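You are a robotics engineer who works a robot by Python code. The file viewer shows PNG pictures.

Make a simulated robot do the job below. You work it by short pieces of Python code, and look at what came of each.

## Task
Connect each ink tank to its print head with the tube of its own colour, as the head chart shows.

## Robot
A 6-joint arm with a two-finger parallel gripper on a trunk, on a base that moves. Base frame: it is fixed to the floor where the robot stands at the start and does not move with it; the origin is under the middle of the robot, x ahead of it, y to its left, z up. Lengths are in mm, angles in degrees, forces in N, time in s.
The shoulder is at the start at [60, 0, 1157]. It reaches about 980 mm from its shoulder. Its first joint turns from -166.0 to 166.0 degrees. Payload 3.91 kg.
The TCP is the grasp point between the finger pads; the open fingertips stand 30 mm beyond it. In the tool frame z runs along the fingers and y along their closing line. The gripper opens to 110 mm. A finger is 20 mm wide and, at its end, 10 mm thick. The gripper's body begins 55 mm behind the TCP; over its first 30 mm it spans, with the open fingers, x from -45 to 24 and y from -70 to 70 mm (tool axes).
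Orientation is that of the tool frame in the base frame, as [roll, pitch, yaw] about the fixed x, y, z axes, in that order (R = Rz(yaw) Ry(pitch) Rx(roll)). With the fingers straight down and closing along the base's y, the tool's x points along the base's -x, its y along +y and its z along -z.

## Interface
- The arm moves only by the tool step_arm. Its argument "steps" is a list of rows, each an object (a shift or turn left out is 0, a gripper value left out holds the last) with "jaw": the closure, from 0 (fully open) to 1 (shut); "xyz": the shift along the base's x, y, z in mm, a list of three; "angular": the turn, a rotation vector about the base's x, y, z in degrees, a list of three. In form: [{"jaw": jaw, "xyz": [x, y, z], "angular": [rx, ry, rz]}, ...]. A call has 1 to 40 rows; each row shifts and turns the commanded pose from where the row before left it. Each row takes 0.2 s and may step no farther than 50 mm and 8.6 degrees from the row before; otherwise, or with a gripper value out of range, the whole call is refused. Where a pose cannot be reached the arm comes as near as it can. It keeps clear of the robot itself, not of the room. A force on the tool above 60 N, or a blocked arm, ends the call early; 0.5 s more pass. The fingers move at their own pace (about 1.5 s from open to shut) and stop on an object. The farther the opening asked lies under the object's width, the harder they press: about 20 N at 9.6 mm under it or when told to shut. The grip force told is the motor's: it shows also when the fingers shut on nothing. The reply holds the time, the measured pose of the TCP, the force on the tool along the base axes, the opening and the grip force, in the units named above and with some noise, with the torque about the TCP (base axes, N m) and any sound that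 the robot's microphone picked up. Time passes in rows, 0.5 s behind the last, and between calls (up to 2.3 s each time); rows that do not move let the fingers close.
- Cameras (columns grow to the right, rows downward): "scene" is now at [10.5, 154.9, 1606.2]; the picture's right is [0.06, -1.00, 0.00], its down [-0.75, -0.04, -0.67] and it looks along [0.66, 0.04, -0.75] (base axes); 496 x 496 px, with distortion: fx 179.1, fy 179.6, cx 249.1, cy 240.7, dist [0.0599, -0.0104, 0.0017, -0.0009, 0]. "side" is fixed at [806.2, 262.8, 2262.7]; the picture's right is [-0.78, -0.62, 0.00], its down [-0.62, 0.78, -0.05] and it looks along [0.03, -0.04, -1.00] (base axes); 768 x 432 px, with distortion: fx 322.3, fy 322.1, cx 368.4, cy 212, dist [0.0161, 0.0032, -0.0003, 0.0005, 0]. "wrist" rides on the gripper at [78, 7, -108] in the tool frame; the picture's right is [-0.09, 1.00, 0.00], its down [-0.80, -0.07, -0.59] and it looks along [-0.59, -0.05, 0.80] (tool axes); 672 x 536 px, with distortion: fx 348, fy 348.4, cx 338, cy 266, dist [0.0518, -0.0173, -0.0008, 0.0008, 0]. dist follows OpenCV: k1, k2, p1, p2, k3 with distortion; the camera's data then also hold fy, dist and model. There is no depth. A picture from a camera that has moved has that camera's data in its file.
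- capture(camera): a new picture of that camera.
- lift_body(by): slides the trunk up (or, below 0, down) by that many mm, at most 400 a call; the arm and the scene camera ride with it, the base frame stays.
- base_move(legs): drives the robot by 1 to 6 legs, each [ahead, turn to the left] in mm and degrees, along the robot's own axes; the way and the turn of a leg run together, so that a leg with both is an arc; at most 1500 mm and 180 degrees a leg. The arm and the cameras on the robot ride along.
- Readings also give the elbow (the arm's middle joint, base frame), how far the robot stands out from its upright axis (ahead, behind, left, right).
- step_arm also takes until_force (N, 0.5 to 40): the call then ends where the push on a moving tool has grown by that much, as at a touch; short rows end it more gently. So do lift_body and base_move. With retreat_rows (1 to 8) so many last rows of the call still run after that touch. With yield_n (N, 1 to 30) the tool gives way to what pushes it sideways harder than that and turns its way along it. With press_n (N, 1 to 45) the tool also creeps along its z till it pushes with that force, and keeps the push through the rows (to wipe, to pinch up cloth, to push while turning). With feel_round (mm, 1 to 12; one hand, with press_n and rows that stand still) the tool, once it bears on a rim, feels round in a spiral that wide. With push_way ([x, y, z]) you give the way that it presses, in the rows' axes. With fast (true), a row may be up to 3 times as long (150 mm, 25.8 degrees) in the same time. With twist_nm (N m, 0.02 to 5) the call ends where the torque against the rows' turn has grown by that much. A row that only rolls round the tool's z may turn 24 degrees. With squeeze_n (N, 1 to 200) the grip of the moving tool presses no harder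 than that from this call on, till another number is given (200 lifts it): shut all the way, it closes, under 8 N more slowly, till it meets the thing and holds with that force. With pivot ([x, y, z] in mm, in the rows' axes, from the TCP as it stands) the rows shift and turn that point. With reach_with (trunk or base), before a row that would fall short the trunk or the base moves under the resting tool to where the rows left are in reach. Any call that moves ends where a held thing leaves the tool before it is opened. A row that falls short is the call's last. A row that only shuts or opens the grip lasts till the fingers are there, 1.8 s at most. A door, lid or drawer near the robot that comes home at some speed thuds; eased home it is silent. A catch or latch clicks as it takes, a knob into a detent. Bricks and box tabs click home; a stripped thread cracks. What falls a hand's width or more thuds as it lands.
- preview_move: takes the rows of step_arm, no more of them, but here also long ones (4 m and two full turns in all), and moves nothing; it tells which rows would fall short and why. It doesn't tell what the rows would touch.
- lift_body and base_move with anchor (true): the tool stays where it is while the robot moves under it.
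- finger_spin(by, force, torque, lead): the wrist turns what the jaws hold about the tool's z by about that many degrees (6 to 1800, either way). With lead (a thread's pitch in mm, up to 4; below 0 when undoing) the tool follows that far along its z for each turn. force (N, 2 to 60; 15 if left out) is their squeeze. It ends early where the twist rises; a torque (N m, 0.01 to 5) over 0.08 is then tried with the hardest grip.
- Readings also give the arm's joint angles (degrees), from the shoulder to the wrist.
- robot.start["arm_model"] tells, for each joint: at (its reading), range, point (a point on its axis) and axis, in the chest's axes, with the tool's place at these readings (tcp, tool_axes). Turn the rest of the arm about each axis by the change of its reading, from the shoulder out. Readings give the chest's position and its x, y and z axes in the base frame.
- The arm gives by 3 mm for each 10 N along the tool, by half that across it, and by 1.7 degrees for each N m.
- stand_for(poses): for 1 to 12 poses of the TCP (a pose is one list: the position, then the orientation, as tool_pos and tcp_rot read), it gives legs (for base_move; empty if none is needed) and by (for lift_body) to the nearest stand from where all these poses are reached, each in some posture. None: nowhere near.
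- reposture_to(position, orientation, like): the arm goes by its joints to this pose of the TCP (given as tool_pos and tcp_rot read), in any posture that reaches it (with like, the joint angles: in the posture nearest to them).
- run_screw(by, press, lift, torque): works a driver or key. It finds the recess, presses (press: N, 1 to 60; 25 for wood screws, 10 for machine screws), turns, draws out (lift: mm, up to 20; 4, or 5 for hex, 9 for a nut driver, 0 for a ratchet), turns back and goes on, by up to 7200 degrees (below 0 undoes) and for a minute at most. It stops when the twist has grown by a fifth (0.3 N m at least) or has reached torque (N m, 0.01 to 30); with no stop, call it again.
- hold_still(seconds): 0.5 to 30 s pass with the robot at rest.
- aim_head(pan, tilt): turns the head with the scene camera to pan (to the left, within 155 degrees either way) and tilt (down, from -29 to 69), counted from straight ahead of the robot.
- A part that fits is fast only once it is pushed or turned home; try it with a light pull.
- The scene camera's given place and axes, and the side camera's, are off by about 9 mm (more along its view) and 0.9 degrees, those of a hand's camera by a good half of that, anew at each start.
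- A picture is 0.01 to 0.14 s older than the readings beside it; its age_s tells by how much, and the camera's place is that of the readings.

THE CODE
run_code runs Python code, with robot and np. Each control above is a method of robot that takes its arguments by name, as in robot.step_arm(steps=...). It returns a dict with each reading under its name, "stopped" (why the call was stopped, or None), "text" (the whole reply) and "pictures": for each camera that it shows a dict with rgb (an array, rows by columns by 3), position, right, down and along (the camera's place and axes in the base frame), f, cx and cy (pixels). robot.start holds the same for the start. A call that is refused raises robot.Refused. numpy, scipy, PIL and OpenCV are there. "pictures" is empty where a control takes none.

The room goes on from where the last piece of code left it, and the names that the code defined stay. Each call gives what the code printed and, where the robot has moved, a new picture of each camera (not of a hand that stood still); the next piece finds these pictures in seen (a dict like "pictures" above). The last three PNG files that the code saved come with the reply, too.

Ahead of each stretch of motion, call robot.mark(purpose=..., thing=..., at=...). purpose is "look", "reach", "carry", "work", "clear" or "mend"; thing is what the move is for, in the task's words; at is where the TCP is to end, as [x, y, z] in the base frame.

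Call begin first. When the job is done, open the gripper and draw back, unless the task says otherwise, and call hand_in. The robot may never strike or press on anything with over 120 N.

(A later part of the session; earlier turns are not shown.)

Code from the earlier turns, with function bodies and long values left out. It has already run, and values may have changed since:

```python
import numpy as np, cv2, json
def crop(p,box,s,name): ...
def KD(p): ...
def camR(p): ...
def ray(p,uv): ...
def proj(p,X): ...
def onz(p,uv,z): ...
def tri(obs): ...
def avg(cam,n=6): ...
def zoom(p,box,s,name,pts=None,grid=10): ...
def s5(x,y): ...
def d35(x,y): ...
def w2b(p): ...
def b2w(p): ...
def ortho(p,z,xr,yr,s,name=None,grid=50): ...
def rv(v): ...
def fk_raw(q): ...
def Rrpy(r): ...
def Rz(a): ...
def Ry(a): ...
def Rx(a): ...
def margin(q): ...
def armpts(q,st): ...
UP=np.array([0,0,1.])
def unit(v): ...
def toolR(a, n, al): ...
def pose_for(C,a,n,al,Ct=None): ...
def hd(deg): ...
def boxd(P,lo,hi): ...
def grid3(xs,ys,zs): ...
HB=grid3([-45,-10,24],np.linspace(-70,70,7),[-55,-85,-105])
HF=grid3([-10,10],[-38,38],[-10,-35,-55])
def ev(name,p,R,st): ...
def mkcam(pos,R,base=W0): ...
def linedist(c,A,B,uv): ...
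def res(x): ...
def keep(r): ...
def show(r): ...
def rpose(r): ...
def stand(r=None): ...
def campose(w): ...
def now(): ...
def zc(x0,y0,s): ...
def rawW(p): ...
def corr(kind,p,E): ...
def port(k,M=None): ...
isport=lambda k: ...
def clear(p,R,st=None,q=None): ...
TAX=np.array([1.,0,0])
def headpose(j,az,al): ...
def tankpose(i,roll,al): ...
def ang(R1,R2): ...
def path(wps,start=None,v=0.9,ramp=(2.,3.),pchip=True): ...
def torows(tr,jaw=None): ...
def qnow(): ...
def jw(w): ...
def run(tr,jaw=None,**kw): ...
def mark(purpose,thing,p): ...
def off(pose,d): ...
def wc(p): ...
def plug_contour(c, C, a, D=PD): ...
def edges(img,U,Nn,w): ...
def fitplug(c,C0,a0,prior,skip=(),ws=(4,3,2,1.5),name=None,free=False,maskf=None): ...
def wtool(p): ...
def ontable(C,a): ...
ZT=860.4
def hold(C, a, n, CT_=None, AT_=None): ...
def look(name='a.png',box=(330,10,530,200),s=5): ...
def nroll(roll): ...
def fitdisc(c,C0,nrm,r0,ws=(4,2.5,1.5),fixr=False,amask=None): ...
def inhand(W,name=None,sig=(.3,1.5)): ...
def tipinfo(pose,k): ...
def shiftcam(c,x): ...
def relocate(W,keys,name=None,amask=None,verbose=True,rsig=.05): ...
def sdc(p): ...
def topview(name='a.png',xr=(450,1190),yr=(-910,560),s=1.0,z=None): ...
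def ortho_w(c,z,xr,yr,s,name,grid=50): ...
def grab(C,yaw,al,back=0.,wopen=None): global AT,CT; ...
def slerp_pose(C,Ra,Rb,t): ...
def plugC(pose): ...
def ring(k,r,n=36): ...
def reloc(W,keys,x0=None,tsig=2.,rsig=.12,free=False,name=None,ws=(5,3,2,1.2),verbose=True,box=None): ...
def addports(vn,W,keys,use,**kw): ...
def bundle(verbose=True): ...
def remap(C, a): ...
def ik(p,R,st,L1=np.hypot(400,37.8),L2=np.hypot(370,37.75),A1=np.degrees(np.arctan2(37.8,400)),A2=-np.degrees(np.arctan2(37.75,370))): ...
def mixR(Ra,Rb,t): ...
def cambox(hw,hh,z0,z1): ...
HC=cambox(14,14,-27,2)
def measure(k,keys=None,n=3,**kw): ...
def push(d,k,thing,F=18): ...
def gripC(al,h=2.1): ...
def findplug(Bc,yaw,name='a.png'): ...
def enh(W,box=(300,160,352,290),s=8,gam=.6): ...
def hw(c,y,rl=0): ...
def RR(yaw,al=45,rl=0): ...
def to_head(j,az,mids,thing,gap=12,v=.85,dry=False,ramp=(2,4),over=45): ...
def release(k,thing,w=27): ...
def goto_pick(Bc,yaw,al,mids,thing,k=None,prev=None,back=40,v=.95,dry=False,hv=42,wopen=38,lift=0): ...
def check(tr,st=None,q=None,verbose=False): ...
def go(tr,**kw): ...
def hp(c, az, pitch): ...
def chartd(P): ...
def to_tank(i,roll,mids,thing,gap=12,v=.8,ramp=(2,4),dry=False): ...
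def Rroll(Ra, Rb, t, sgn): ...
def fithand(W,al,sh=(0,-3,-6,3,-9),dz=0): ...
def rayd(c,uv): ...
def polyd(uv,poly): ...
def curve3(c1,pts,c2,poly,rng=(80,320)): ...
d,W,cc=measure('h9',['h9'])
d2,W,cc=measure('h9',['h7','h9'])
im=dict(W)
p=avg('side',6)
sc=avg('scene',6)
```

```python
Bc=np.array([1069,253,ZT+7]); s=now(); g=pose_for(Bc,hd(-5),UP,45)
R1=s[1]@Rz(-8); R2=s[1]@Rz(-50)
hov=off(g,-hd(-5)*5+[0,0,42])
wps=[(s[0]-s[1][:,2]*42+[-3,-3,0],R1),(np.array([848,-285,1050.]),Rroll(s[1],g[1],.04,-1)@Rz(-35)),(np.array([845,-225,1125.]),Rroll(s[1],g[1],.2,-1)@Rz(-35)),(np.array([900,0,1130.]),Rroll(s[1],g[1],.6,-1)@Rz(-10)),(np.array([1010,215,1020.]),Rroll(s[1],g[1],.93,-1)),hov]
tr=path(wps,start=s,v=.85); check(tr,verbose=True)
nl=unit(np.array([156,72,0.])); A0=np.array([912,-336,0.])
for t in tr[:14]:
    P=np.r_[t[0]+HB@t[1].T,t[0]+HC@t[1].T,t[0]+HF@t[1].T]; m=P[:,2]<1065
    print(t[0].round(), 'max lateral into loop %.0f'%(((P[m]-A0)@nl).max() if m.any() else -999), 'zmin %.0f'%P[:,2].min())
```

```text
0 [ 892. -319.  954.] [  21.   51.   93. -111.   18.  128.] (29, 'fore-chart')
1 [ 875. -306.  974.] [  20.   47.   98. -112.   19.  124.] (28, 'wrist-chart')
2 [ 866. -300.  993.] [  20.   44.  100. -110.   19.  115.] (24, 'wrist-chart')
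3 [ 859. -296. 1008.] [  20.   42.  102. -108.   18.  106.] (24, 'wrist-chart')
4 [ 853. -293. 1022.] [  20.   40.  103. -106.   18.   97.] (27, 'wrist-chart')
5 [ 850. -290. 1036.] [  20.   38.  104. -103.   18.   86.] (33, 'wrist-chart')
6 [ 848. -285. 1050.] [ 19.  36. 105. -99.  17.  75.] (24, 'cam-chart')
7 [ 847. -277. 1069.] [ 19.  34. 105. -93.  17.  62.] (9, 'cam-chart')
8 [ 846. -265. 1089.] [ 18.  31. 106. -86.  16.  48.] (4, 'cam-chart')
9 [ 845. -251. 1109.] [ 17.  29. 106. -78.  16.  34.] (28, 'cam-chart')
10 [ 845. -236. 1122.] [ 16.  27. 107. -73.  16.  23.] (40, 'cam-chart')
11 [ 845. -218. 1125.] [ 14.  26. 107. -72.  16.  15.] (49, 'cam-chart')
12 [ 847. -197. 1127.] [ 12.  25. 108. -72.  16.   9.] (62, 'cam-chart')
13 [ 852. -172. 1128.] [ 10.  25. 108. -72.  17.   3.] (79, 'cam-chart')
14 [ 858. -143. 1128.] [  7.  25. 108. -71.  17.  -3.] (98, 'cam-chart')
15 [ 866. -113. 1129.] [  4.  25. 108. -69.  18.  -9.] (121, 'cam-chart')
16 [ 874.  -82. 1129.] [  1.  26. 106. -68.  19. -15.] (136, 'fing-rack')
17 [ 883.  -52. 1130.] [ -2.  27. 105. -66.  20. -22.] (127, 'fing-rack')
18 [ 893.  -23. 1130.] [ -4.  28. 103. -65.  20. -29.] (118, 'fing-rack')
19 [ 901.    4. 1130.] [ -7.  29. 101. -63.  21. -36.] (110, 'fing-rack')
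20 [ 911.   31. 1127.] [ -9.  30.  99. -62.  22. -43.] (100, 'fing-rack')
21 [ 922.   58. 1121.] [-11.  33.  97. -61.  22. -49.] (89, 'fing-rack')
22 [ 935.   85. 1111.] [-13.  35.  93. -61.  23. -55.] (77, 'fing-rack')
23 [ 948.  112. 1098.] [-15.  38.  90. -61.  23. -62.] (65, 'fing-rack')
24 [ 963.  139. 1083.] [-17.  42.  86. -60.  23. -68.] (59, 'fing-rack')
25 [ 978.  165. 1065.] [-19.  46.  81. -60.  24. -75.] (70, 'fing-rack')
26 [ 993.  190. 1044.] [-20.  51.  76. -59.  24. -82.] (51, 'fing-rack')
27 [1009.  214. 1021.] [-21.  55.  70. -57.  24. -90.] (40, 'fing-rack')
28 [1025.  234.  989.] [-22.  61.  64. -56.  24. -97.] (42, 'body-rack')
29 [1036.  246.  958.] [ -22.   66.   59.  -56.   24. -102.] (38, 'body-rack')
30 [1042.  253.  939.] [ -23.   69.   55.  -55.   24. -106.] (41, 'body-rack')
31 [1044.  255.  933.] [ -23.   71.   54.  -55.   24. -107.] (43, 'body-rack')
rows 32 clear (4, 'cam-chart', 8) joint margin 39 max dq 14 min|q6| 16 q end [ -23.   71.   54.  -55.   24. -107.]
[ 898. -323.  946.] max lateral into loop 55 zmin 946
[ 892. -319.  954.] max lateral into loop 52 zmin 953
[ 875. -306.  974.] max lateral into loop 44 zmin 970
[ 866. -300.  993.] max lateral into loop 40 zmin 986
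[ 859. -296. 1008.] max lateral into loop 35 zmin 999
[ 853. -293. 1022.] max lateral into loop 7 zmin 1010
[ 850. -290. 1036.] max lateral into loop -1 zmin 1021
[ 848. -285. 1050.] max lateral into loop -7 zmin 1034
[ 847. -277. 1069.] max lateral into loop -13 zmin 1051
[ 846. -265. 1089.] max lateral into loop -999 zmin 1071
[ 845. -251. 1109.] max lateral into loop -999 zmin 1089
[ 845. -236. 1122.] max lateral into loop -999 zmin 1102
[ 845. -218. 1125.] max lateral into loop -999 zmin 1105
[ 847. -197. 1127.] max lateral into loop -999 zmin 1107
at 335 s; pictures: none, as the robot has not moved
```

```python
def rollof(R): 
    za,zb=s[1][:,2],R[:,2]; ax=np.cross(za,zb); sw=np.degrees(np.arctan2(np.linalg.norm(ax),za@zb))*unit(ax+1e-9); M=(rv(sw)@s[1]).T@R; return np.degrees(np.arctan2(M[1,0],M[0,0]))
wps1=[(s[0]-s[1][:,2]*40+[0,0,2],s[1]@Rz(-8)),(np.array([858,-293,1030.]),s[1]@Rz(-33)),(np.array([850,-280,1115.]),s[1]@Rz(-48))]
tr=path(wps1,start=s,v=.7); check(tr,verbose=True)
for t in tr:
    P=np.r_[t[0]+HB@t[1].T,t[0]+HC@t[1].T,t[0]+HF@t[1].T]; i=((P-A0)@nl).argmax()
    print(t[0].round(),'%.0f'%rollof(t[1]), 'max lateral into loop %.0f'%((P[i]-A0)@nl), P[i].round())
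```

```text
0 [ 894. -319.  952.] [  21.   52.   92. -110.   18.  128.] (29, 'fore-chart')
1 [ 882. -307.  969.] [  20.   49.   96. -110.   19.  125.] (34, 'wrist-chart')
2 [ 874. -301.  986.] [  20.   46.   98. -109.   19.  118.] (29, 'wrist-chart')
3 [ 868. -298.  997.] [  20.   44.  100. -108.   19.  111.] (27, 'wrist-chart')
4 [ 864. -297. 1007.] [  20.   43.  101. -107.   19.  103.] (27, 'wrist-chart')
5 [ 860. -295. 1019.] [  20.   41.  102. -104.   18.   95.] (30, 'wrist-chart')
6 [ 857. -292. 1036.] [  19.   39.  102. -100.   18.   85.] (38, 'wrist-chart')
7 [ 854. -287. 1065.] [ 19.  35. 103. -91.  18.  70.] (27, 'cam-chart')
8 [ 851. -283. 1093.] [ 19.  32. 103. -82.  19.  56.] (11, 'cam-chart')
9 [ 850. -281. 1109.] [ 19.  31. 103. -76.  19.  48.] (16, 'cam-chart')
10 [ 850. -280. 1115.] [ 18.  30. 103. -74.  19.  46.] (21, 'cam-chart')
rows 11 clear (11, 'cam-chart', 8) joint margin 44 max dq 15 min|q6| 18 q end [ 18.  30. 103. -74.  19.  46.]
[ 898. -323.  946.] -0 max lateral into loop 55 [ 942. -269. 1018.]
[ 894. -319.  952.] -1 max lateral into loop 54 [ 938. -263. 1022.]
[ 882. -307.  969.] -6 max lateral into loop 50 [ 925. -246. 1035.]
[ 874. -301.  986.] -12 max lateral into loop 46 [ 916. -234. 1046.]
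[ 868. -298.  997.] -17 max lateral into loop 43 [ 908. -225. 1052.]
[ 864. -297. 1007.] -23 max lateral into loop 39 [ 901. -218. 1056.]
[ 860. -295. 1019.] -29 max lateral into loop 36 [ 894. -212. 1062.]
[ 857. -292. 1036.] -35 max lateral into loop 32 [ 887. -204. 1073.]
[ 854. -287. 1065.] -40 max lateral into loop 28 [ 879. -196. 1097.]
[ 851. -283. 1093.] -45 max lateral into loop 26 [ 873. -190. 1120.]
[ 850. -281. 1109.] -47 max lateral into loop 24 [ 869. -186. 1134.]
[ 850. -280. 1115.] -48 max lateral into loop 23 [ 868. -185. 1139.]
at 335 s; pictures: none, as the robot has not moved
```

```python
def Raz(az,el,roll=0):
    # hand on side az, tool axis el degrees below level, camera under the hand
    z=-hd(az)*np.cos(np.radians(el))-UP*np.sin(np.radians(el)); y=np.cross(UP,hd(az))*-1; x=np.cross(y,z); return np.c_[x,y,z]@Rz(roll)
print(ang(Raz(135,45),s[1]))
wr=s[0]-s[1][:,2]*205
def atw(w,R): return (np.array(w,float)+R[:,2]*205,R)
wps1=[(s[0]-s[1][:,2]*36+[0,0,2],Raz(134,46)),atw(wr+[-22,22,62],Raz(120,54)),atw(wr+[-26,28,125],Raz(108,60)),atw(wr+[-24,40,185],Raz(104,60,-8))]
tr=path(wps1,start=s,v=.7); check(tr,verbose=True)
for t in tr:
    P=np.r_[t[0]+HB@t[1].T,t[0]+HC@t[1].T,t[0]+HF@t[1].T]; i=((P-A0)@nl).argmax()
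    print(t[0].round(), 'max lateral into loop %.0f'%((P[i]-A0)@nl), P[i].round(),'tip',(t[0]+t[1][:,2]*30).round())
```

```text
0.345419067411642
0 [ 895. -319.  953.] [  21.   52.   92. -109.   18.  128.] (30, 'fore-chart')
1 [ 883. -307.  971.] [  20.   49.   95. -104.   19.  125.] (38, 'wrist-chart')
2 [ 860. -304.  980.] [ 20.  46.  98. -92.  20. 116.] (31, 'wrist-chart')
3 [ 845. -304.  983.] [ 20.  45.  98. -79.  22. 108.] (32, 'wrist-chart')
4 [ 833. -304.  987.] [ 20.  44.  98. -69.  24. 102.] (34, 'wrist-chart')
5 [ 821. -301.  998.] [ 20.  42.  98. -59.  27.  97.] (33, 'body-chart')
6 [ 807. -295. 1019.] [ 20.  39.  99. -50.  31.  93.] (27, 'body-chart')
7 [ 799. -289. 1050.] [ 19.  36.  98. -44.  36.  87.] (14, 'body-chart')
8 [ 796. -284. 1077.] [ 18.  33.  98. -41.  39.  82.] (18, 'body-chart')
9 [ 795. -282. 1093.] [ 18.  32.  97. -40.  41.  79.] (16, 'body-chart')
10 [ 795. -281. 1099.] [ 18.  32.  97. -40.  42.  78.] (18, 'body-chart')
rows 11 clear (14, 'body-chart', 7) joint margin 47 max dq 13 min|q6| 18 q end [ 18.  32.  97. -40.  42.  78.]
[ 898. -323.  946.] max lateral into loop 55 [ 942. -269. 1018.] tip [ 913. -338.  925.]
[ 895. -319.  953.] max lateral into loop 54 [ 939. -265. 1024.] tip [ 910. -334.  931.]
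[ 883. -307.  971.] max lateral into loop 50 [ 929. -253. 1042.] tip [ 898. -322.  949.]
[ 860. -304.  980.] max lateral into loop 33 [ 912. -257. 1051.] tip [ 873. -320.  958.]
[ 845. -304.  983.] max lateral into loop 22 [ 903. -264. 1054.] tip [ 856. -320.  960.]
[ 833. -304.  987.] max lateral into loop 12 [ 896. -272. 1058.] tip [ 842. -319.  963.]
[ 821. -301.  998.] max lateral into loop 1 [ 887. -278. 1069.] tip [ 828. -316.  973.]
[ 807. -295. 1019.] max lateral into loop -3 [ 846. -201. 1097.] tip [ 812. -310.  994.]
[ 799. -289. 1050.] max lateral into loop -4 [ 843. -197. 1129.] tip [ 803. -303. 1024.]
[ 796. -284. 1077.] max lateral into loop -4 [ 841. -191. 1153.] tip [ 800. -298. 1051.]
[ 795. -282. 1093.] max lateral into loop -3 [ 840. -187. 1168.] tip [ 799. -296. 1067.]
[ 795. -281. 1099.] max lateral into loop -3 [ 840. -186. 1173.] tip [ 799. -295. 1073.]
at 335 s; pictures: none, as the robot has not moved
```

```python
def mk():
    s=now(); wr=s[0]-s[1][:,2]*205
    return path([(s[0]-s[1][:,2]*36+[0,0,2],Raz(134,46)),atw(wr+[-20,24,62],Raz(120,54)),atw(wr+[-16,36,125],Raz(108,59)),atw(wr+[-8,62,185],Raz(104,58,-8))],start=s,v=.7,ramp=(2,2))
q=check(mk())
if q is not None:
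    release('h9','green tube',w=19.5); tr=mk(); mark('clear','green tube',tr[-1][0]); run(tr)
    p=avg('side',4); zoom(p,(335,130,425,220),10,'a.png')
    sc=avg('scene',4); zoom(sc,(285,190,365,260),12,'b.png')
```

```text
rows 11 clear (28, 'body-chart', 7) joint margin 47 max dq 12 min|q6| 18 q end [ 15.  33.  95. -42.  44.  82.]
t 338.4 tcpW [ 809.11 -263.44 1100.  ] F [ 0.98  0.59 -0.4 ] T [0. 0. 0.] w 19.4 gf 0.1 q [16, 33, 95, -42, 44, 82] stop: None
    joints allow a turn about the tool's z of: [90.0, -250.0]
   miss [ 0.23 -1.73 -0.63] 0.34 deg
at 338 s; pictures: scene, wrist, side, a.png, b.png
```

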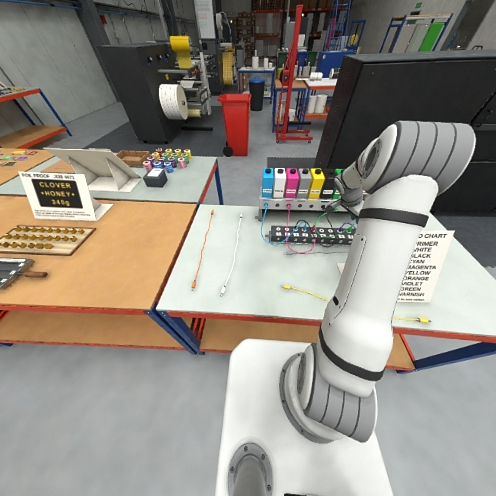

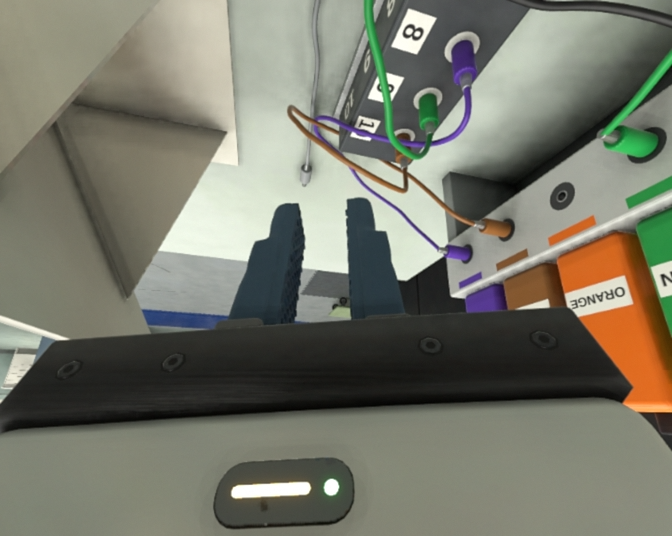

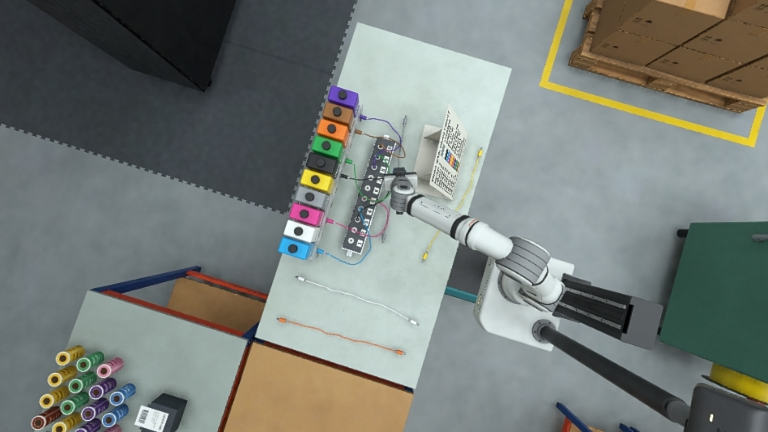

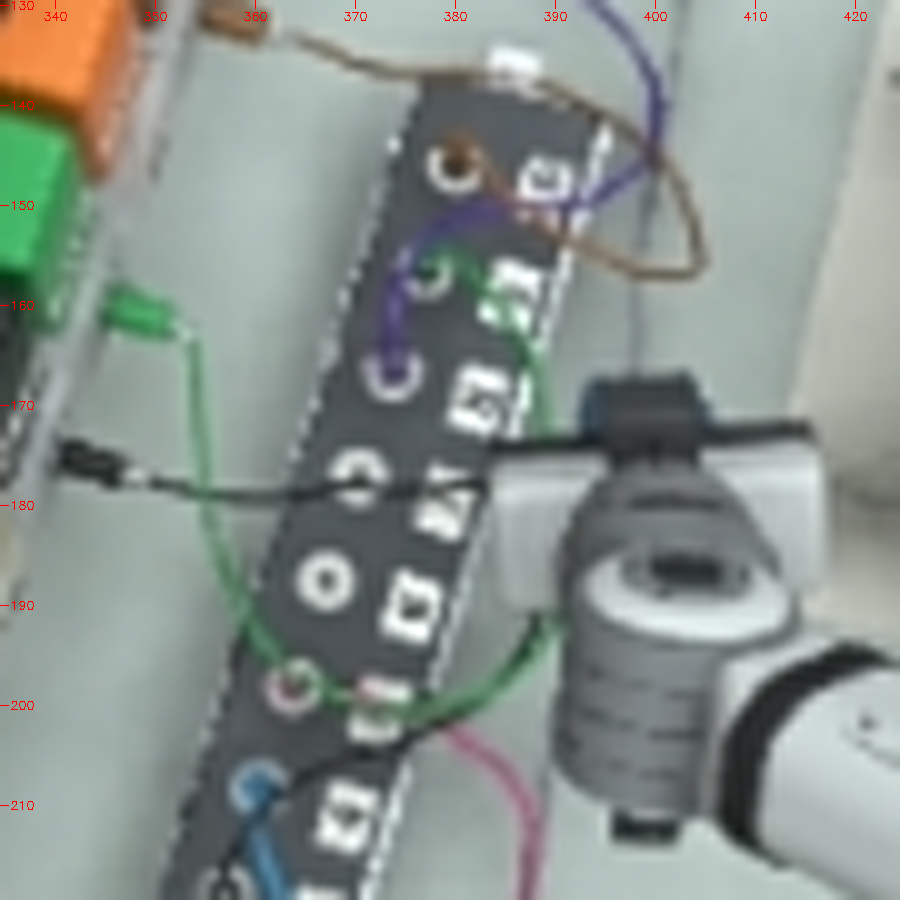

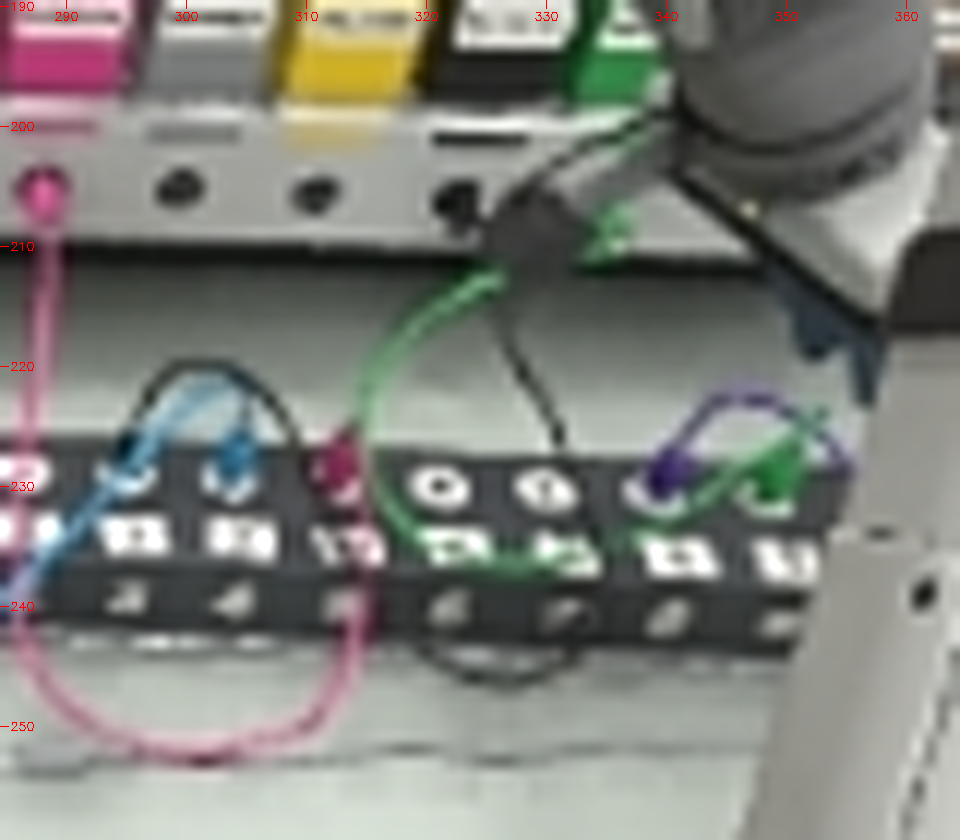

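```python
Bc=np.array([1069,253,ZT+7]); s=now(); g=pose_for(Bc,hd(-5),UP,45)
mids=[([835,-150,1125],Rroll(s[1],g[1],.16,-1)),([900,50,1115],Rroll(s[1],g[1],.58,-1)),([995,228,1015],Rroll(s[1],g[1],.93,-1))]
tr=goto_pick(Bc,-5,45,mids,'white tube',dry=True); q=check(tr,verbose=True)
rows=torows(tr,None); print(robot.preview_move(steps=rows+[{'xyz':[0,0,-45]}])['text'][:600])
```

```text
rows 32 clear (37, 'body-chart', 0) joint margin 47 max dq 7 min|q6| 24 q end [ -23.   71.   53.  -54.   24. -108.]
grasp [([-22, 76, 49, -56, 24, -106], 42), ([-22, 76, 49, 124, -24, 74], 40)] (37, 'body-table')
0 [ 812. -257. 1102.] [ 15.  33.  95. -42.  44.  81.] (37, 'body-chart')
1 [ 816. -238. 1108.] [ 13.  32.  96. -42.  44.  76.] (49, 'body-chart')
2 [ 821. -212. 1115.] [ 11.  31.  96. -41.  44.  70.] (67, 'body-chart')
3 [ 826. -187. 1120.] [  8.  30.  97. -40.  44.  63.] (86, 'body-chart')
4 [ 831. -164. 1124.] [  6.  29.  97. -39.  44.  56.] (104, 'body-chart')
5 [ 837. -144. 1125.] [  4.  29.  97. -39.  44.  49.] (120, 'body-chart')
6 [ 842. -125. 1125.] [  3.  29.  97. -38.  43.  42.] (136, 'body-chart')
7 [ 847. -106. 1125.] [  1.  29.  97. -38.  43.  36.] (145, 'body-rack')
8 [ 852.  -89. 1124.] [ -0.  29.  97. -38.  42.  29.] (150, 'body-rack')
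9 [ 856.  -73. 1124.] [ -2.  29.  96. -38.  41.  22.] (155, 'body-rack')
10 [ 861.  -57. 1123.] [ -3.  30.  96. -38.  40.  16.] (152, 'body-rack')
11 [ 866.  -42. 1122.] [ -4.  30.  96. -38.  39.   9.] (142, 'body-rack')
12 [ 871.  -27. 1121.] [ -5.  30.  96. -39.  38.   2.] (133, 'body-rack')
13 [ 876.  -12. 1120.] [ -7.  31.  95. -39.  37.  -4.] (124, 'body-rack')
14 [ 882.    3. 1119.] [ -8.  31.  95. -40.  36. -11.] (117, 'body-rack')
15 [ 888.   18. 1118.] [ -9.  32.  94. -40.  36. -17.] (111, 'body-rack')
16 [ 894.   34. 1116.] [-10.  32.  94. -41.  35. -23.] (105, 'body-rack')
17 [ 900.   50. 1115.] [-12.  33.  93. -41.  34. -30.] (100, 'body-rack')
18 [ 907.   67. 1113.] [-13.  34.  92. -42.  33. -36.] (96, 'body-rack')
19 [ 914.   85. 1109.] [-14.  35.  91. -43.  32. -42.] (93, 'fing-rack')
20 [ 921.  103. 1103.] [-15.  37.  89. -44.  32. -48.] (87, 'fing-rack')
21 [ 928.  121. 1096.] [-17.  38.  88. -46.  31. -54.] (79, 'fing-rack')
22 [ 936.  139. 1088.] [-18.  40.  86. -47.  30. -59.] (74, 'fing-rack')
23 [ 945.  157. 1077.] [-19.  42.  84. -49.  29. -65.] (75, 'fing-rack')
24 [ 955.  175. 1065.] [-20.  45.  82. -50.  28. -70.] (83, 'fing-rack')
25 [ 965.  192. 1052.] [-21.  48.  79. -52.  27. -76.] (84, 'fing-rack')
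26 [ 978.  209. 1036.] [-22.  51.  76. -53.  26. -82.] (70, 'fing-rack')
27 [ 992.  225. 1019.] [-22.  54.  72. -55.  26. -88.] (62, 'fing-rack')
28 [1010.  239.  992.] [-23.  60.  66. -56.  25. -95.] (58, 'body-rack')
29 [1029.  248.  959.] [ -23.   66.   60.  -56.   24. -101.] (44, 'body-rack')
30 [1041.  253.  939.] [ -23.   69.   55.  -55.   24. -106.] (42, 'body-rack')
31 [1044.  255.  933.] [ -23.   71.   53.  -54.   24. -108.] (43, 'body-rack')
rows 32 clear (37, 'body-chart', 0) joint margin 47 max dq 7 min|q6| 24 q end [ -23.   71.   53.  -54.   24. -108.]
every row is in reach
at 338 s; pictures: scene, wrist, side
```

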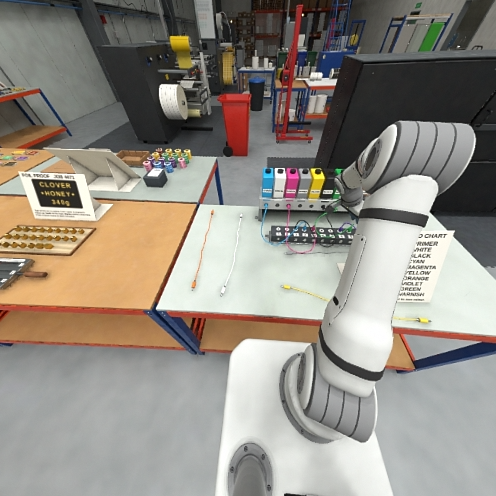

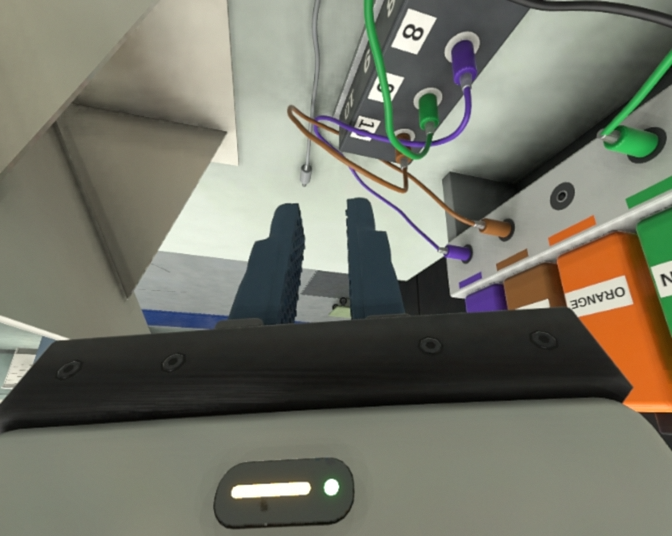

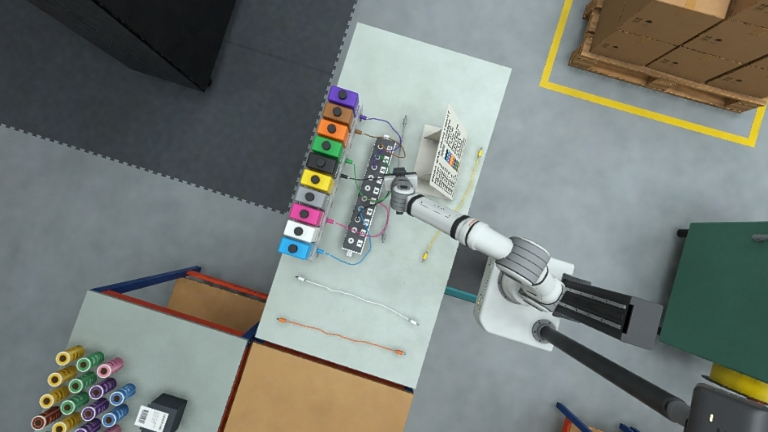

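```python
goto_pick(Bc,-5,45,mids,'white tube'); C,yaw,W=findplug(Bc,-5)
```

```text
rows 32 clear (37, 'body-chart', 0) joint margin 47 max dq 7 min|q6| 24 q end [ -23.   71.   53.  -54.   24. -108.]
grasp [([-22, 76, 49, -56, 24, -106], 42), ([-22, 76, 49, 124, -24, 74], 40)] (37, 'body-table')
t 345.4 tcpW [1042.96  254.82  933.9 ] F [-0.04 -0.09 -0.7 ] T [ 0.01  0.01 -0.01] w 38.6 gf 0.0 q [-23, 70, 53, -54, 24, -108] stop: None
    joints allow a turn about the tool's z of: [280.0, -60.0]
   miss [-0.43  1.58  1.88] 0.32 deg
plug [1069.11  253.61  867.39] yaw -3.6 err 0.13 48
at 345 s; pictures: scene, wrist, side, a.png
```

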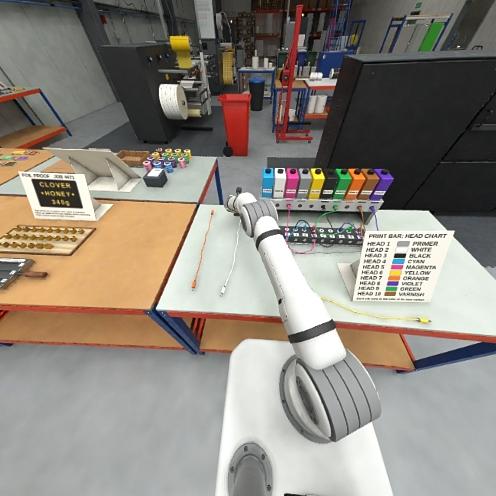

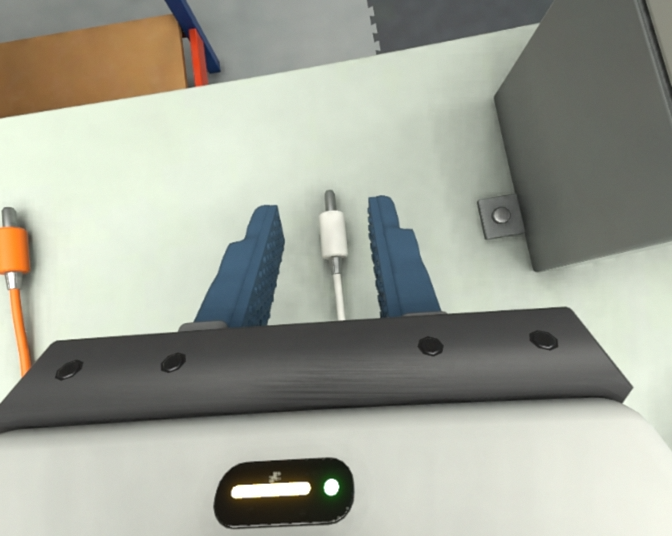

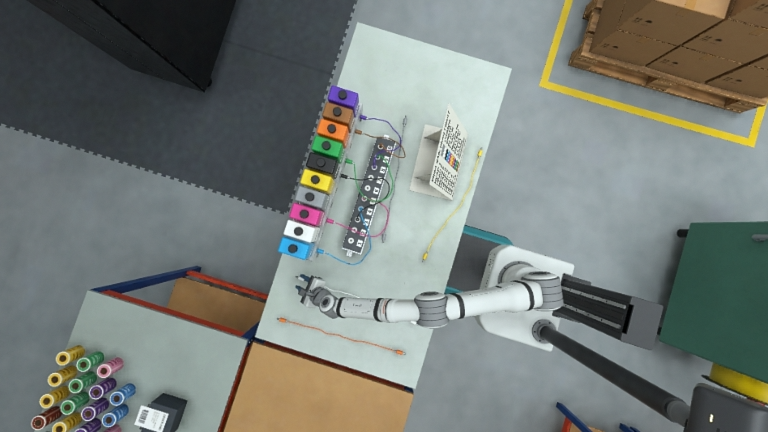

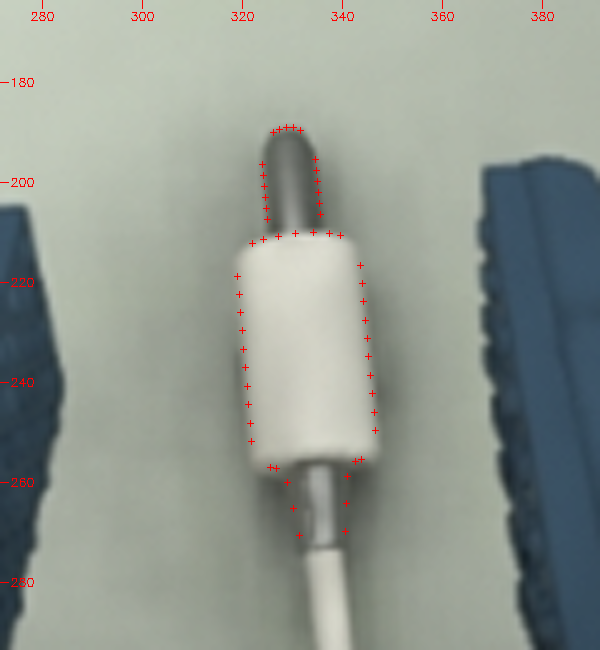

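```python
W=grab(C,yaw,45)
mids=[([1055,254,915],-3.5,0),([985,235,1020],-3,6),([945,140,1055],-1,14),([940,62,1025],0,19)]
tr=to_tank(2,20,mids,'white tube',dry=True); check(tr,verbose=True)
```

```text
t 349.8 tcpW [1048.63  254.24  887.5 ] F [-0.48  1.26  2.  ] T [ 0.02 -0.02  0.02] w 13.6 gf 19.8 q [-22, 76, 50, -57, 22, -106] stop: None
    joints allow a turn about the tool's z of: [280.0, -60.0]
    a touch in row 15; it went on from row 17
corner z 860.8 CT [-2.6  -0.2  30.64] AT [ 0.7  -0.01  0.71] e 0.1 24 front gap 3.9
rows 15 clear (42, 'body-rack', 0) joint margin 47 max dq 10 min|q6| 22 q end [-10.  47.  92. -98.  22. -87.]
0 [1047.  256.  898.] [ -22.   74.   51.  -57.   22. -106.] (42, 'body-rack')
1 [1040.  255.  925.] [ -22.   70.   55.  -58.   22. -105.] (43, 'body-rack')
2 [1025.  254.  959.] [ -23.   65.   61.  -59.   22. -103.] (48, 'body-rack')
3 [1006.  251.  991.] [ -24.   59.   68.  -61.   23. -102.] (62, 'body-rack')
4 [ 985.  246. 1021.] [ -24.   54.   74.  -63.   25. -100.] (77, 'fing-rack')
5 [ 961.  235. 1048.] [ -25.   49.   80.  -66.   27. -100.] (92, 'fing-rack')
6 [ 943.  207. 1064.] [-24.  44.  86. -70.  27. -99.] (99, 'fing-rack')
7 [ 931.  174. 1074.] [-21.  41.  91. -74.  26. -98.] (104, 'fing-rack')
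8 [ 924.  137. 1077.] [-19.  39.  95. -80.  25. -96.] (110, 'fing-rack')
9 [ 921.  102. 1067.] [-16.  38.  98. -88.  24. -92.] (110, 'fing-rack')
10 [ 920.   70. 1048.] [-13.  39. 100. -98.  23. -85.] (106, 'fing-rack')
11 [ 927.   51. 1023.] [ -11.   42.  100. -105.   23.  -79.] (97, 'fing-bar')
12 [ 947.   50. 1012.] [ -11.   45.   96. -103.   23.  -82.] (77, 'fing-rack')
13 [ 961.   50. 1010.] [ -11.   47.   93. -100.   22.  -86.] (63, 'fing-rack')
14 [ 965.   50. 1010.] [-10.  47.  92. -98.  22. -87.] (59, 'fing-rack')
rows 15 clear (42, 'body-rack', 0) joint margin 47 max dq 10 min|q6| 22 q end [-10.  47.  92. -98.  22. -87.]
at 350 s; pictures: scene, wrist, side, a.png
```

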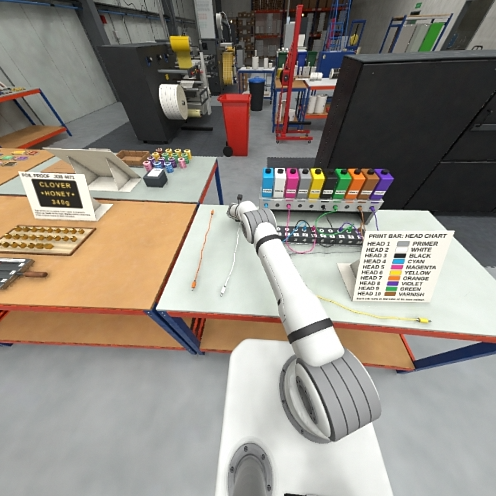

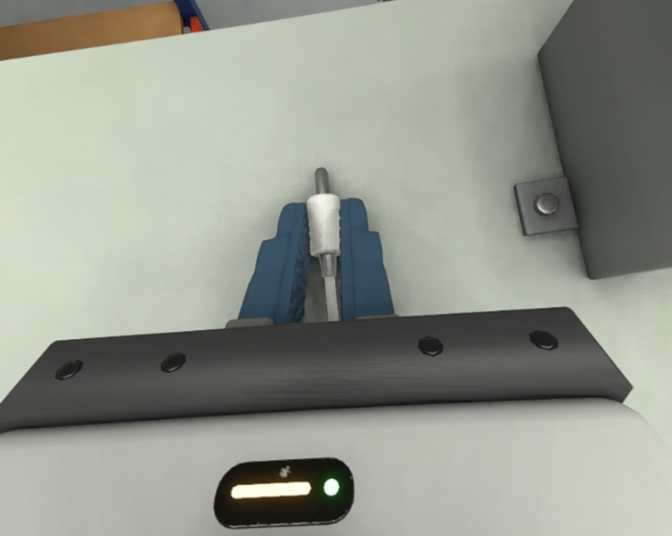

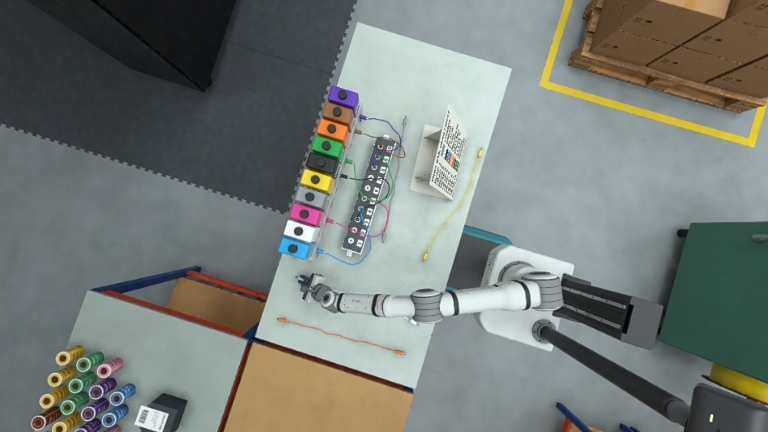

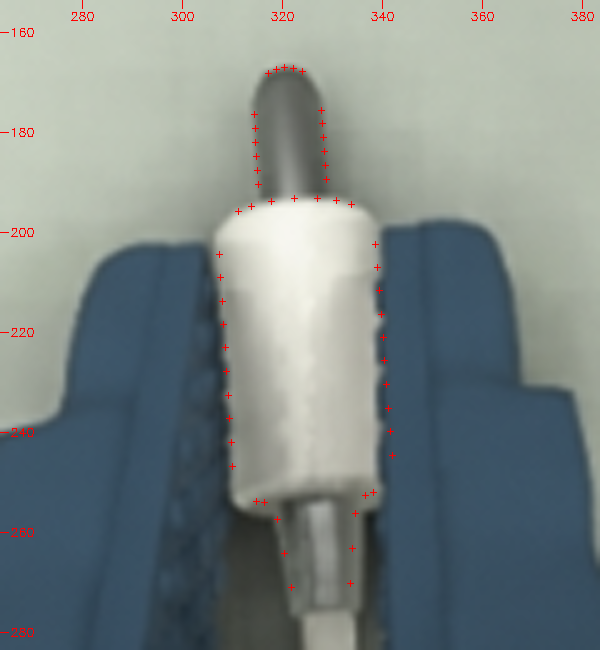

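```python
mark('carry','white tube',hold(port('t2')-[12.3,0,0],TAX,nroll(20))[0]); go(tr)
d,W,cc=measure('t2',['t2','t4','t5'])
```

```text
rows 15 clear (42, 'body-rack', 0) joint margin 47 max dq 10 min|q6| 22 q end [-10.  47.  92. -98.  22. -87.]
t 353.3 tcpW [ 965.41   48.29 1010.8 ] F [-0.11 -0.28 -0.4 ] T [-0.01  0.01 -0.01] w 13.6 gf 19.5 q [-10, 47, 91, -98, 22, -88] stop: None
    joints allow a turn about the tool's z of: [260.0, -80.0]
   miss [ 1.26  0.17 -1.09] 0.29 deg
t2:36/36 t4:36/36 t5:36/36 
   shift [-0.01  0.54  1.4  -0.04 -0.03 -0.06  0.   -0.01] sd [0.29 0.15 0.3 ]
   tip-port [-10.77   0.52   0.29] tilt 0.1 | in hand moved [0.02 0.08 0.02] [ 0.01  0.   -0.01] 0.09
at 353 s; pictures: scene, wrist, side
```

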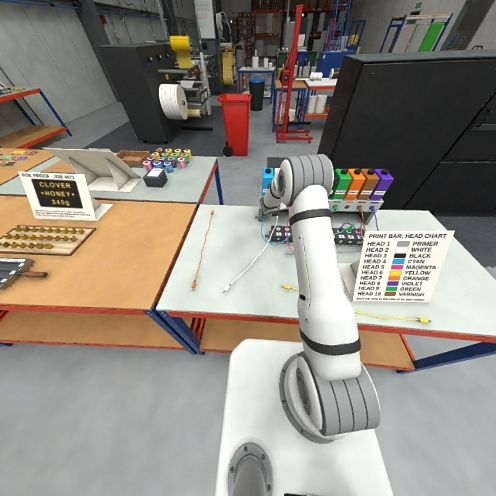

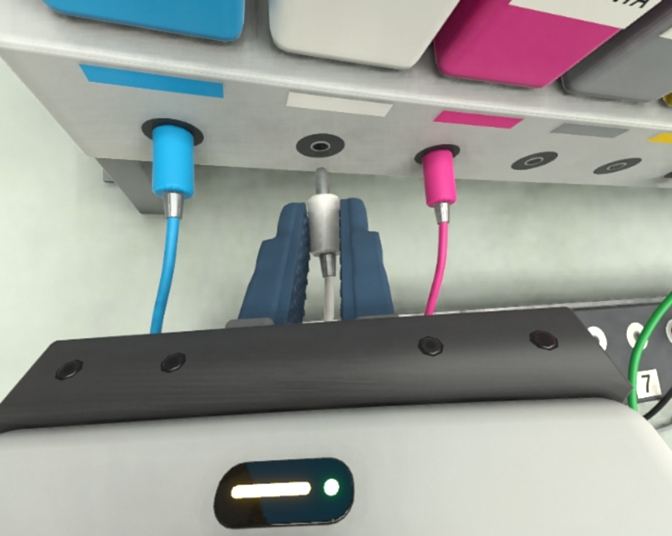

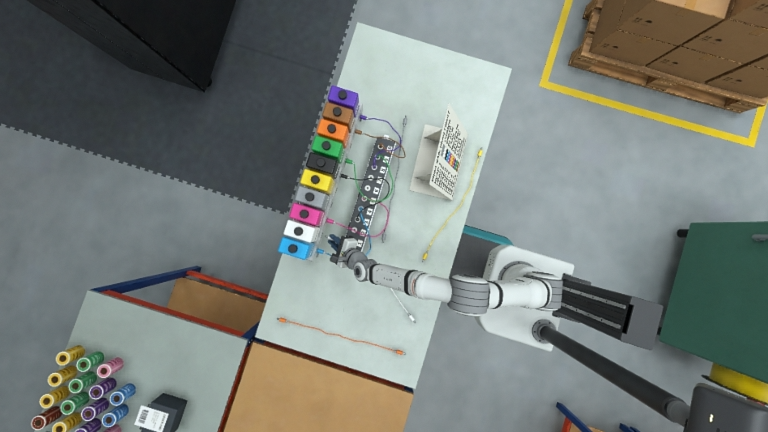

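```python
r=push(d,'t2','white tube'); d2,W,cc=measure('t2',['t4','t5'])
p=topview('a.png',xr=(480,1050),yr=(-200,480),s=1.5)
```

```text
t 357.4 tcpW [ 992.43   46.65 1009.6 ] F [3.5 2.4 0.8] T [ 0.05 -0.03  0.07] w 13.6 gf 19.8 q [-10, 50, 86, -91, 22, -95] stop: None
    mean force: [2.6, 2.97, 0.56]
    joints allow a turn about the tool's z of: [270.0, -70.0]
    a touch in row 14; it went on from row 17
    heard: snap
t4:36/36 t5:36/36 
   shift [ 1.04  1.11  0.53  0.05 -0.02 -0.08 -0.01 -0.01] sd [0.38 0.37 0.65]
   tip-port [15.39  0.01 -0.6 ] tilt 0.1 | in hand moved [0.35 4.77 0.27] [ 0.03  0.02 -0.03] 0.6
at 357 s; pictures: scene, wrist, side, a.png
```

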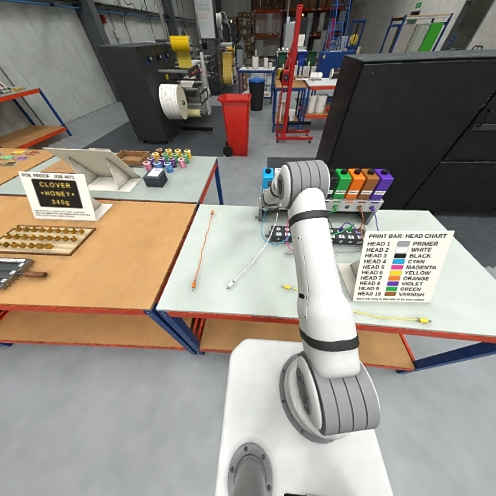

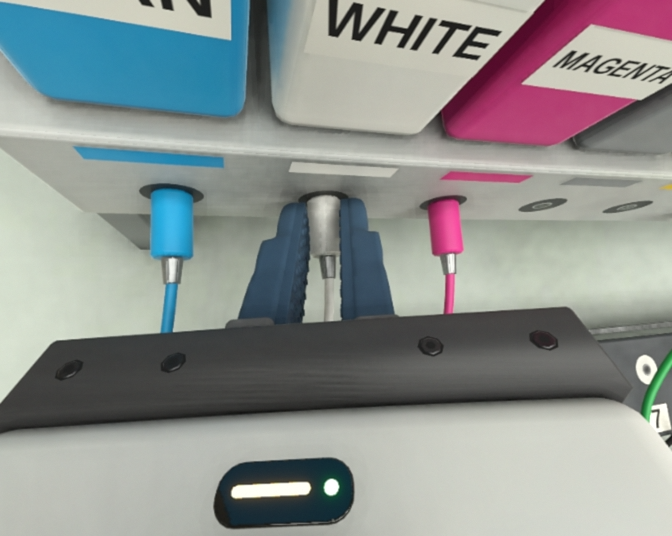

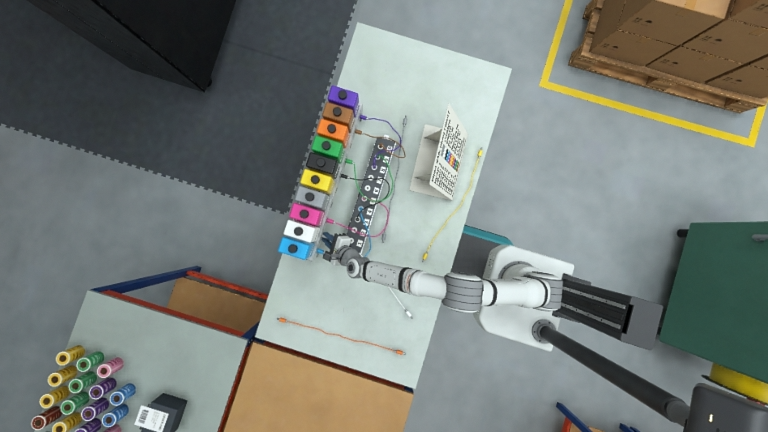

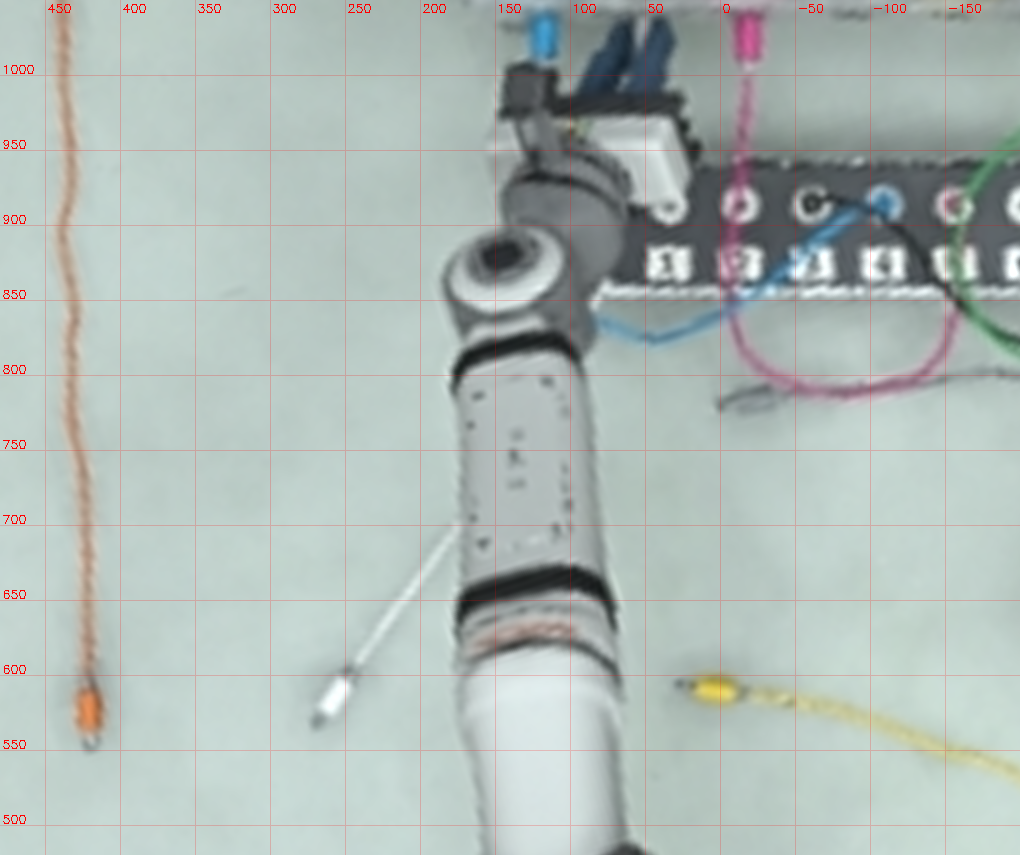

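```python
Bc=np.array([586,257,ZT+7]); s=now(); g=pose_for(Bc,hd(141),UP,45)
mids=[([895,95,1075],Rroll(s[1],g[1],.2,1)),([775,160,1080],Rroll(s[1],g[1],.52,1)),([660,215,1005],Rroll(s[1],g[1],.87,1))]
tr=goto_pick(Bc,141,45,mids,'white tube','t2','white tube',back=40,dry=True); q=check(tr,verbose=True)
for az in (90,105,120,135,150,-120,-135,-150): ev('h2 %d'%az,*headpose(2,az,45),stand())
```

```text
rows 35 clear (41, 'fing-rack', 0) joint margin 39 max dq 11 min|q6| 22 q end [-18.  47. 108.  44.  61.  24.]
grasp [([-19, 52, 107, 46, 58, 20], 40), ([-19, 52, 107, -134, -58, -160], 12)] (37, 'body-table')
0 [ 983.   51. 1017.] [-10.  49.  87. -92.  22. -94.] (41, 'fing-rack')
1 [ 958.   60. 1039.] [-12.  44.  93. -92.  23. -93.] (67, 'fing-rack')
2 [ 935.   72. 1056.] [-13.  40.  96. -82.  22. -94.] (91, 'fing-rack')
3 [ 925.   77. 1063.] [-13.  38.  96. -71.  22. -97.] (101, 'fing-rack')
4 [ 918.   82. 1068.] [ -13.   37.   96.  -61.   22. -100.] (105, 'fing-rack')
5 [ 911.   86. 1071.] [ -13.   37.   96.  -51.   22. -102.] (108, 'fing-rack')
6 [ 905.   89. 1073.] [ -13.   36.   95.  -41.   23. -104.] (111, 'fing-rack')
7 [ 897.   94. 1075.] [ -13.   35.   96.  -33.   23. -104.] (113, 'body-rack')
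8 [ 888.   99. 1076.] [ -12.   34.   96.  -25.   24. -104.] (115, 'body-rack')
9 [ 878.  104. 1076.] [ -12.   34.   97.  -19.   25. -102.] (119, 'body-rack')
10 [ 868.  110. 1077.] [ -12.   33.   97.  -13.   26. -100.] (124, 'body-rack')
11 [ 856.  116. 1078.] [-13.  32.  98.  -8.  28. -97.] (131, 'body-rack')
12 [ 844.  123. 1078.] [-13.  31.  99.  -4.  30. -93.] (140, 'body-rack')
13 [ 831.  130. 1079.] [-13.  31.  99.   0.  32. -88.] (149, 'body-rack')
14 [ 818.  137. 1079.] [-13.  30. 100.   3.  34. -83.] (161, 'body-rack')
15 [ 805.  144. 1080.] [-14.  30. 100.   6.  37. -77.] (172, 'body-rack')
16 [ 792.  151. 1080.] [-14.  29. 100.   8.  40. -71.] (180, 'body-rack')
17 [ 780.  157. 1080.] [-15.  29. 100.  10.  42. -65.] (184, 'body-rack')
18 [ 768.  163. 1080.] [-15.  29. 101.  12.  45. -59.] (189, 'body-rack')
19 [ 757.  169. 1078.] [-15.  29. 101.  15.  47. -53.] (195, 'body-rack')
20 [ 747.  174. 1074.] [-15.  29. 101.  17.  50. -47.] (197, 'fing-bar')
21 [ 737.  179. 1069.] [-15.  30. 101.  19.  51. -41.] (198, 'fing-bar')
22 [ 727.  183. 1063.] [-15.  31. 102.  22.  53. -36.] (198, 'fing-bar')
23 [ 717.  188. 1056.] [-15.  31. 103.  24.  54. -30.] (191, 'body-bar')
24 [ 708.  193. 1048.] [-15.  32. 103.  26.  55. -24.] (182, 'body-bar')
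25 [ 698.  197. 1039.] [-15.  33. 104.  28.  56. -18.] (176, 'body-bar')
26 [ 687.  202. 1030.] [-15.  34. 105.  30.  57. -12.] (174, 'body-bar')
27 [ 676.  207. 1020.] [-15.  36. 105.  32.  58.  -6.] (166, 'body-table')
28 [ 665.  213. 1009.] [-16.  37. 106.  34.  59.  -0.] (153, 'body-table')
29 [653. 218. 998.] [-16.  38. 107.  35.  60.   6.] (140, 'body-table')
30 [640. 225. 982.] [-17.  40. 107.  37.  60.  11.] (124, 'body-table')
31 [626. 231. 964.] [-18.  43. 108.  39.  60.  17.] (107, 'body-table')
32 [615. 237. 947.] [-18.  45. 108.  42.  61.  21.] (92, 'body-table')
33 [608. 240. 936.] [-18.  47. 108.  43.  61.  23.] (82, 'body-table')
34 [605. 241. 933.] [-18.  47. 108.  44.  61.  24.] (79, 'body-table')
rows 35 clear (41, 'fing-rack', 0) joint margin 39 max dq 11 min|q6| 22 q end [-18.  47. 108.  44.  61.  24.]
h2 90 [([-13, 65, 63, -46, 72, 127], 43), ([-13, 65, 63, 134, -72, -53], 30)] (33, 'fing-bar')
h2 105 [([-14, 59, 76, -55, 59, 125], 47), ([-14, 59, 76, 125, -59, -55], 39)] (33, 'fing-bar')
h2 120 [([-13, 54, 87, -67, 47, 126], 46), ([-13, 54, 87, 113, -47, -54], 51)] (33, 'fing-bar')
h2 135 [([-12, 51, 96, -84, 37, 130], 42), ([-12, 51, 96, 96, -37, -50], 51)] (33, 'fing-bar')
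h2 150 [([-8, 48, 103, -107, 28, 139], 33), ([-8, 48, 103, 73, -28, -41], 44)] (33, 'fing-bar')
h2 -120 [([15, 54, 87, 67, 47, -126], 46), ([15, 54, 87, -113, -47, 54], 51)] (33, 'fing-bar')
h2 -135 [([13, 51, 96, 84, 37, -130], 42), ([13, 51, 96, -96, -37, 50], 51)] (33, 'fing-bar')
h2 -150 [([10, 48, 103, 107, 28, -139], 33), ([10, 48, 103, -73, -28, 41], 44)] (33, 'fing-bar')
at 357 s; pictures: none, as the robot has not moved
```

```python
goto_pick(Bc,141,45,mids,'white tube','t2','white tube',back=40); C,yaw,W=findplug(Bc,141)
p=topview('b.png',xr=(720,1050),yr=(-300,200),s=2.2)
```

```text
rows 35 clear (41, 'fing-rack', 0) joint margin 39 max dq 11 min|q6| 22 q end [-18.  47. 108.  44.  61.  24.]
grasp [([-19, 52, 107, 46, 58, 20], 40), ([-19, 52, 107, -134, -58, -160], 12)] (37, 'body-table')
t 365.5 tcpW [606.6  242.59 931.4 ] F [-0.17 -0.15 -0.1 ] T [ 0.01  0.01 -0.04] w 37.7 gf 0.1 q [-18, 47, 109, 44, 60, 23] stop: None
    joints allow a turn about the tool's z of: [150.0, -190.0]
   miss [ 1.78  0.37 -0.22] 0.42 deg
plug [586.78 255.93 867.39] yaw 146.2 err 0.15 48
at 366 s; pictures: scene, wrist, side, a.png, b.png
```

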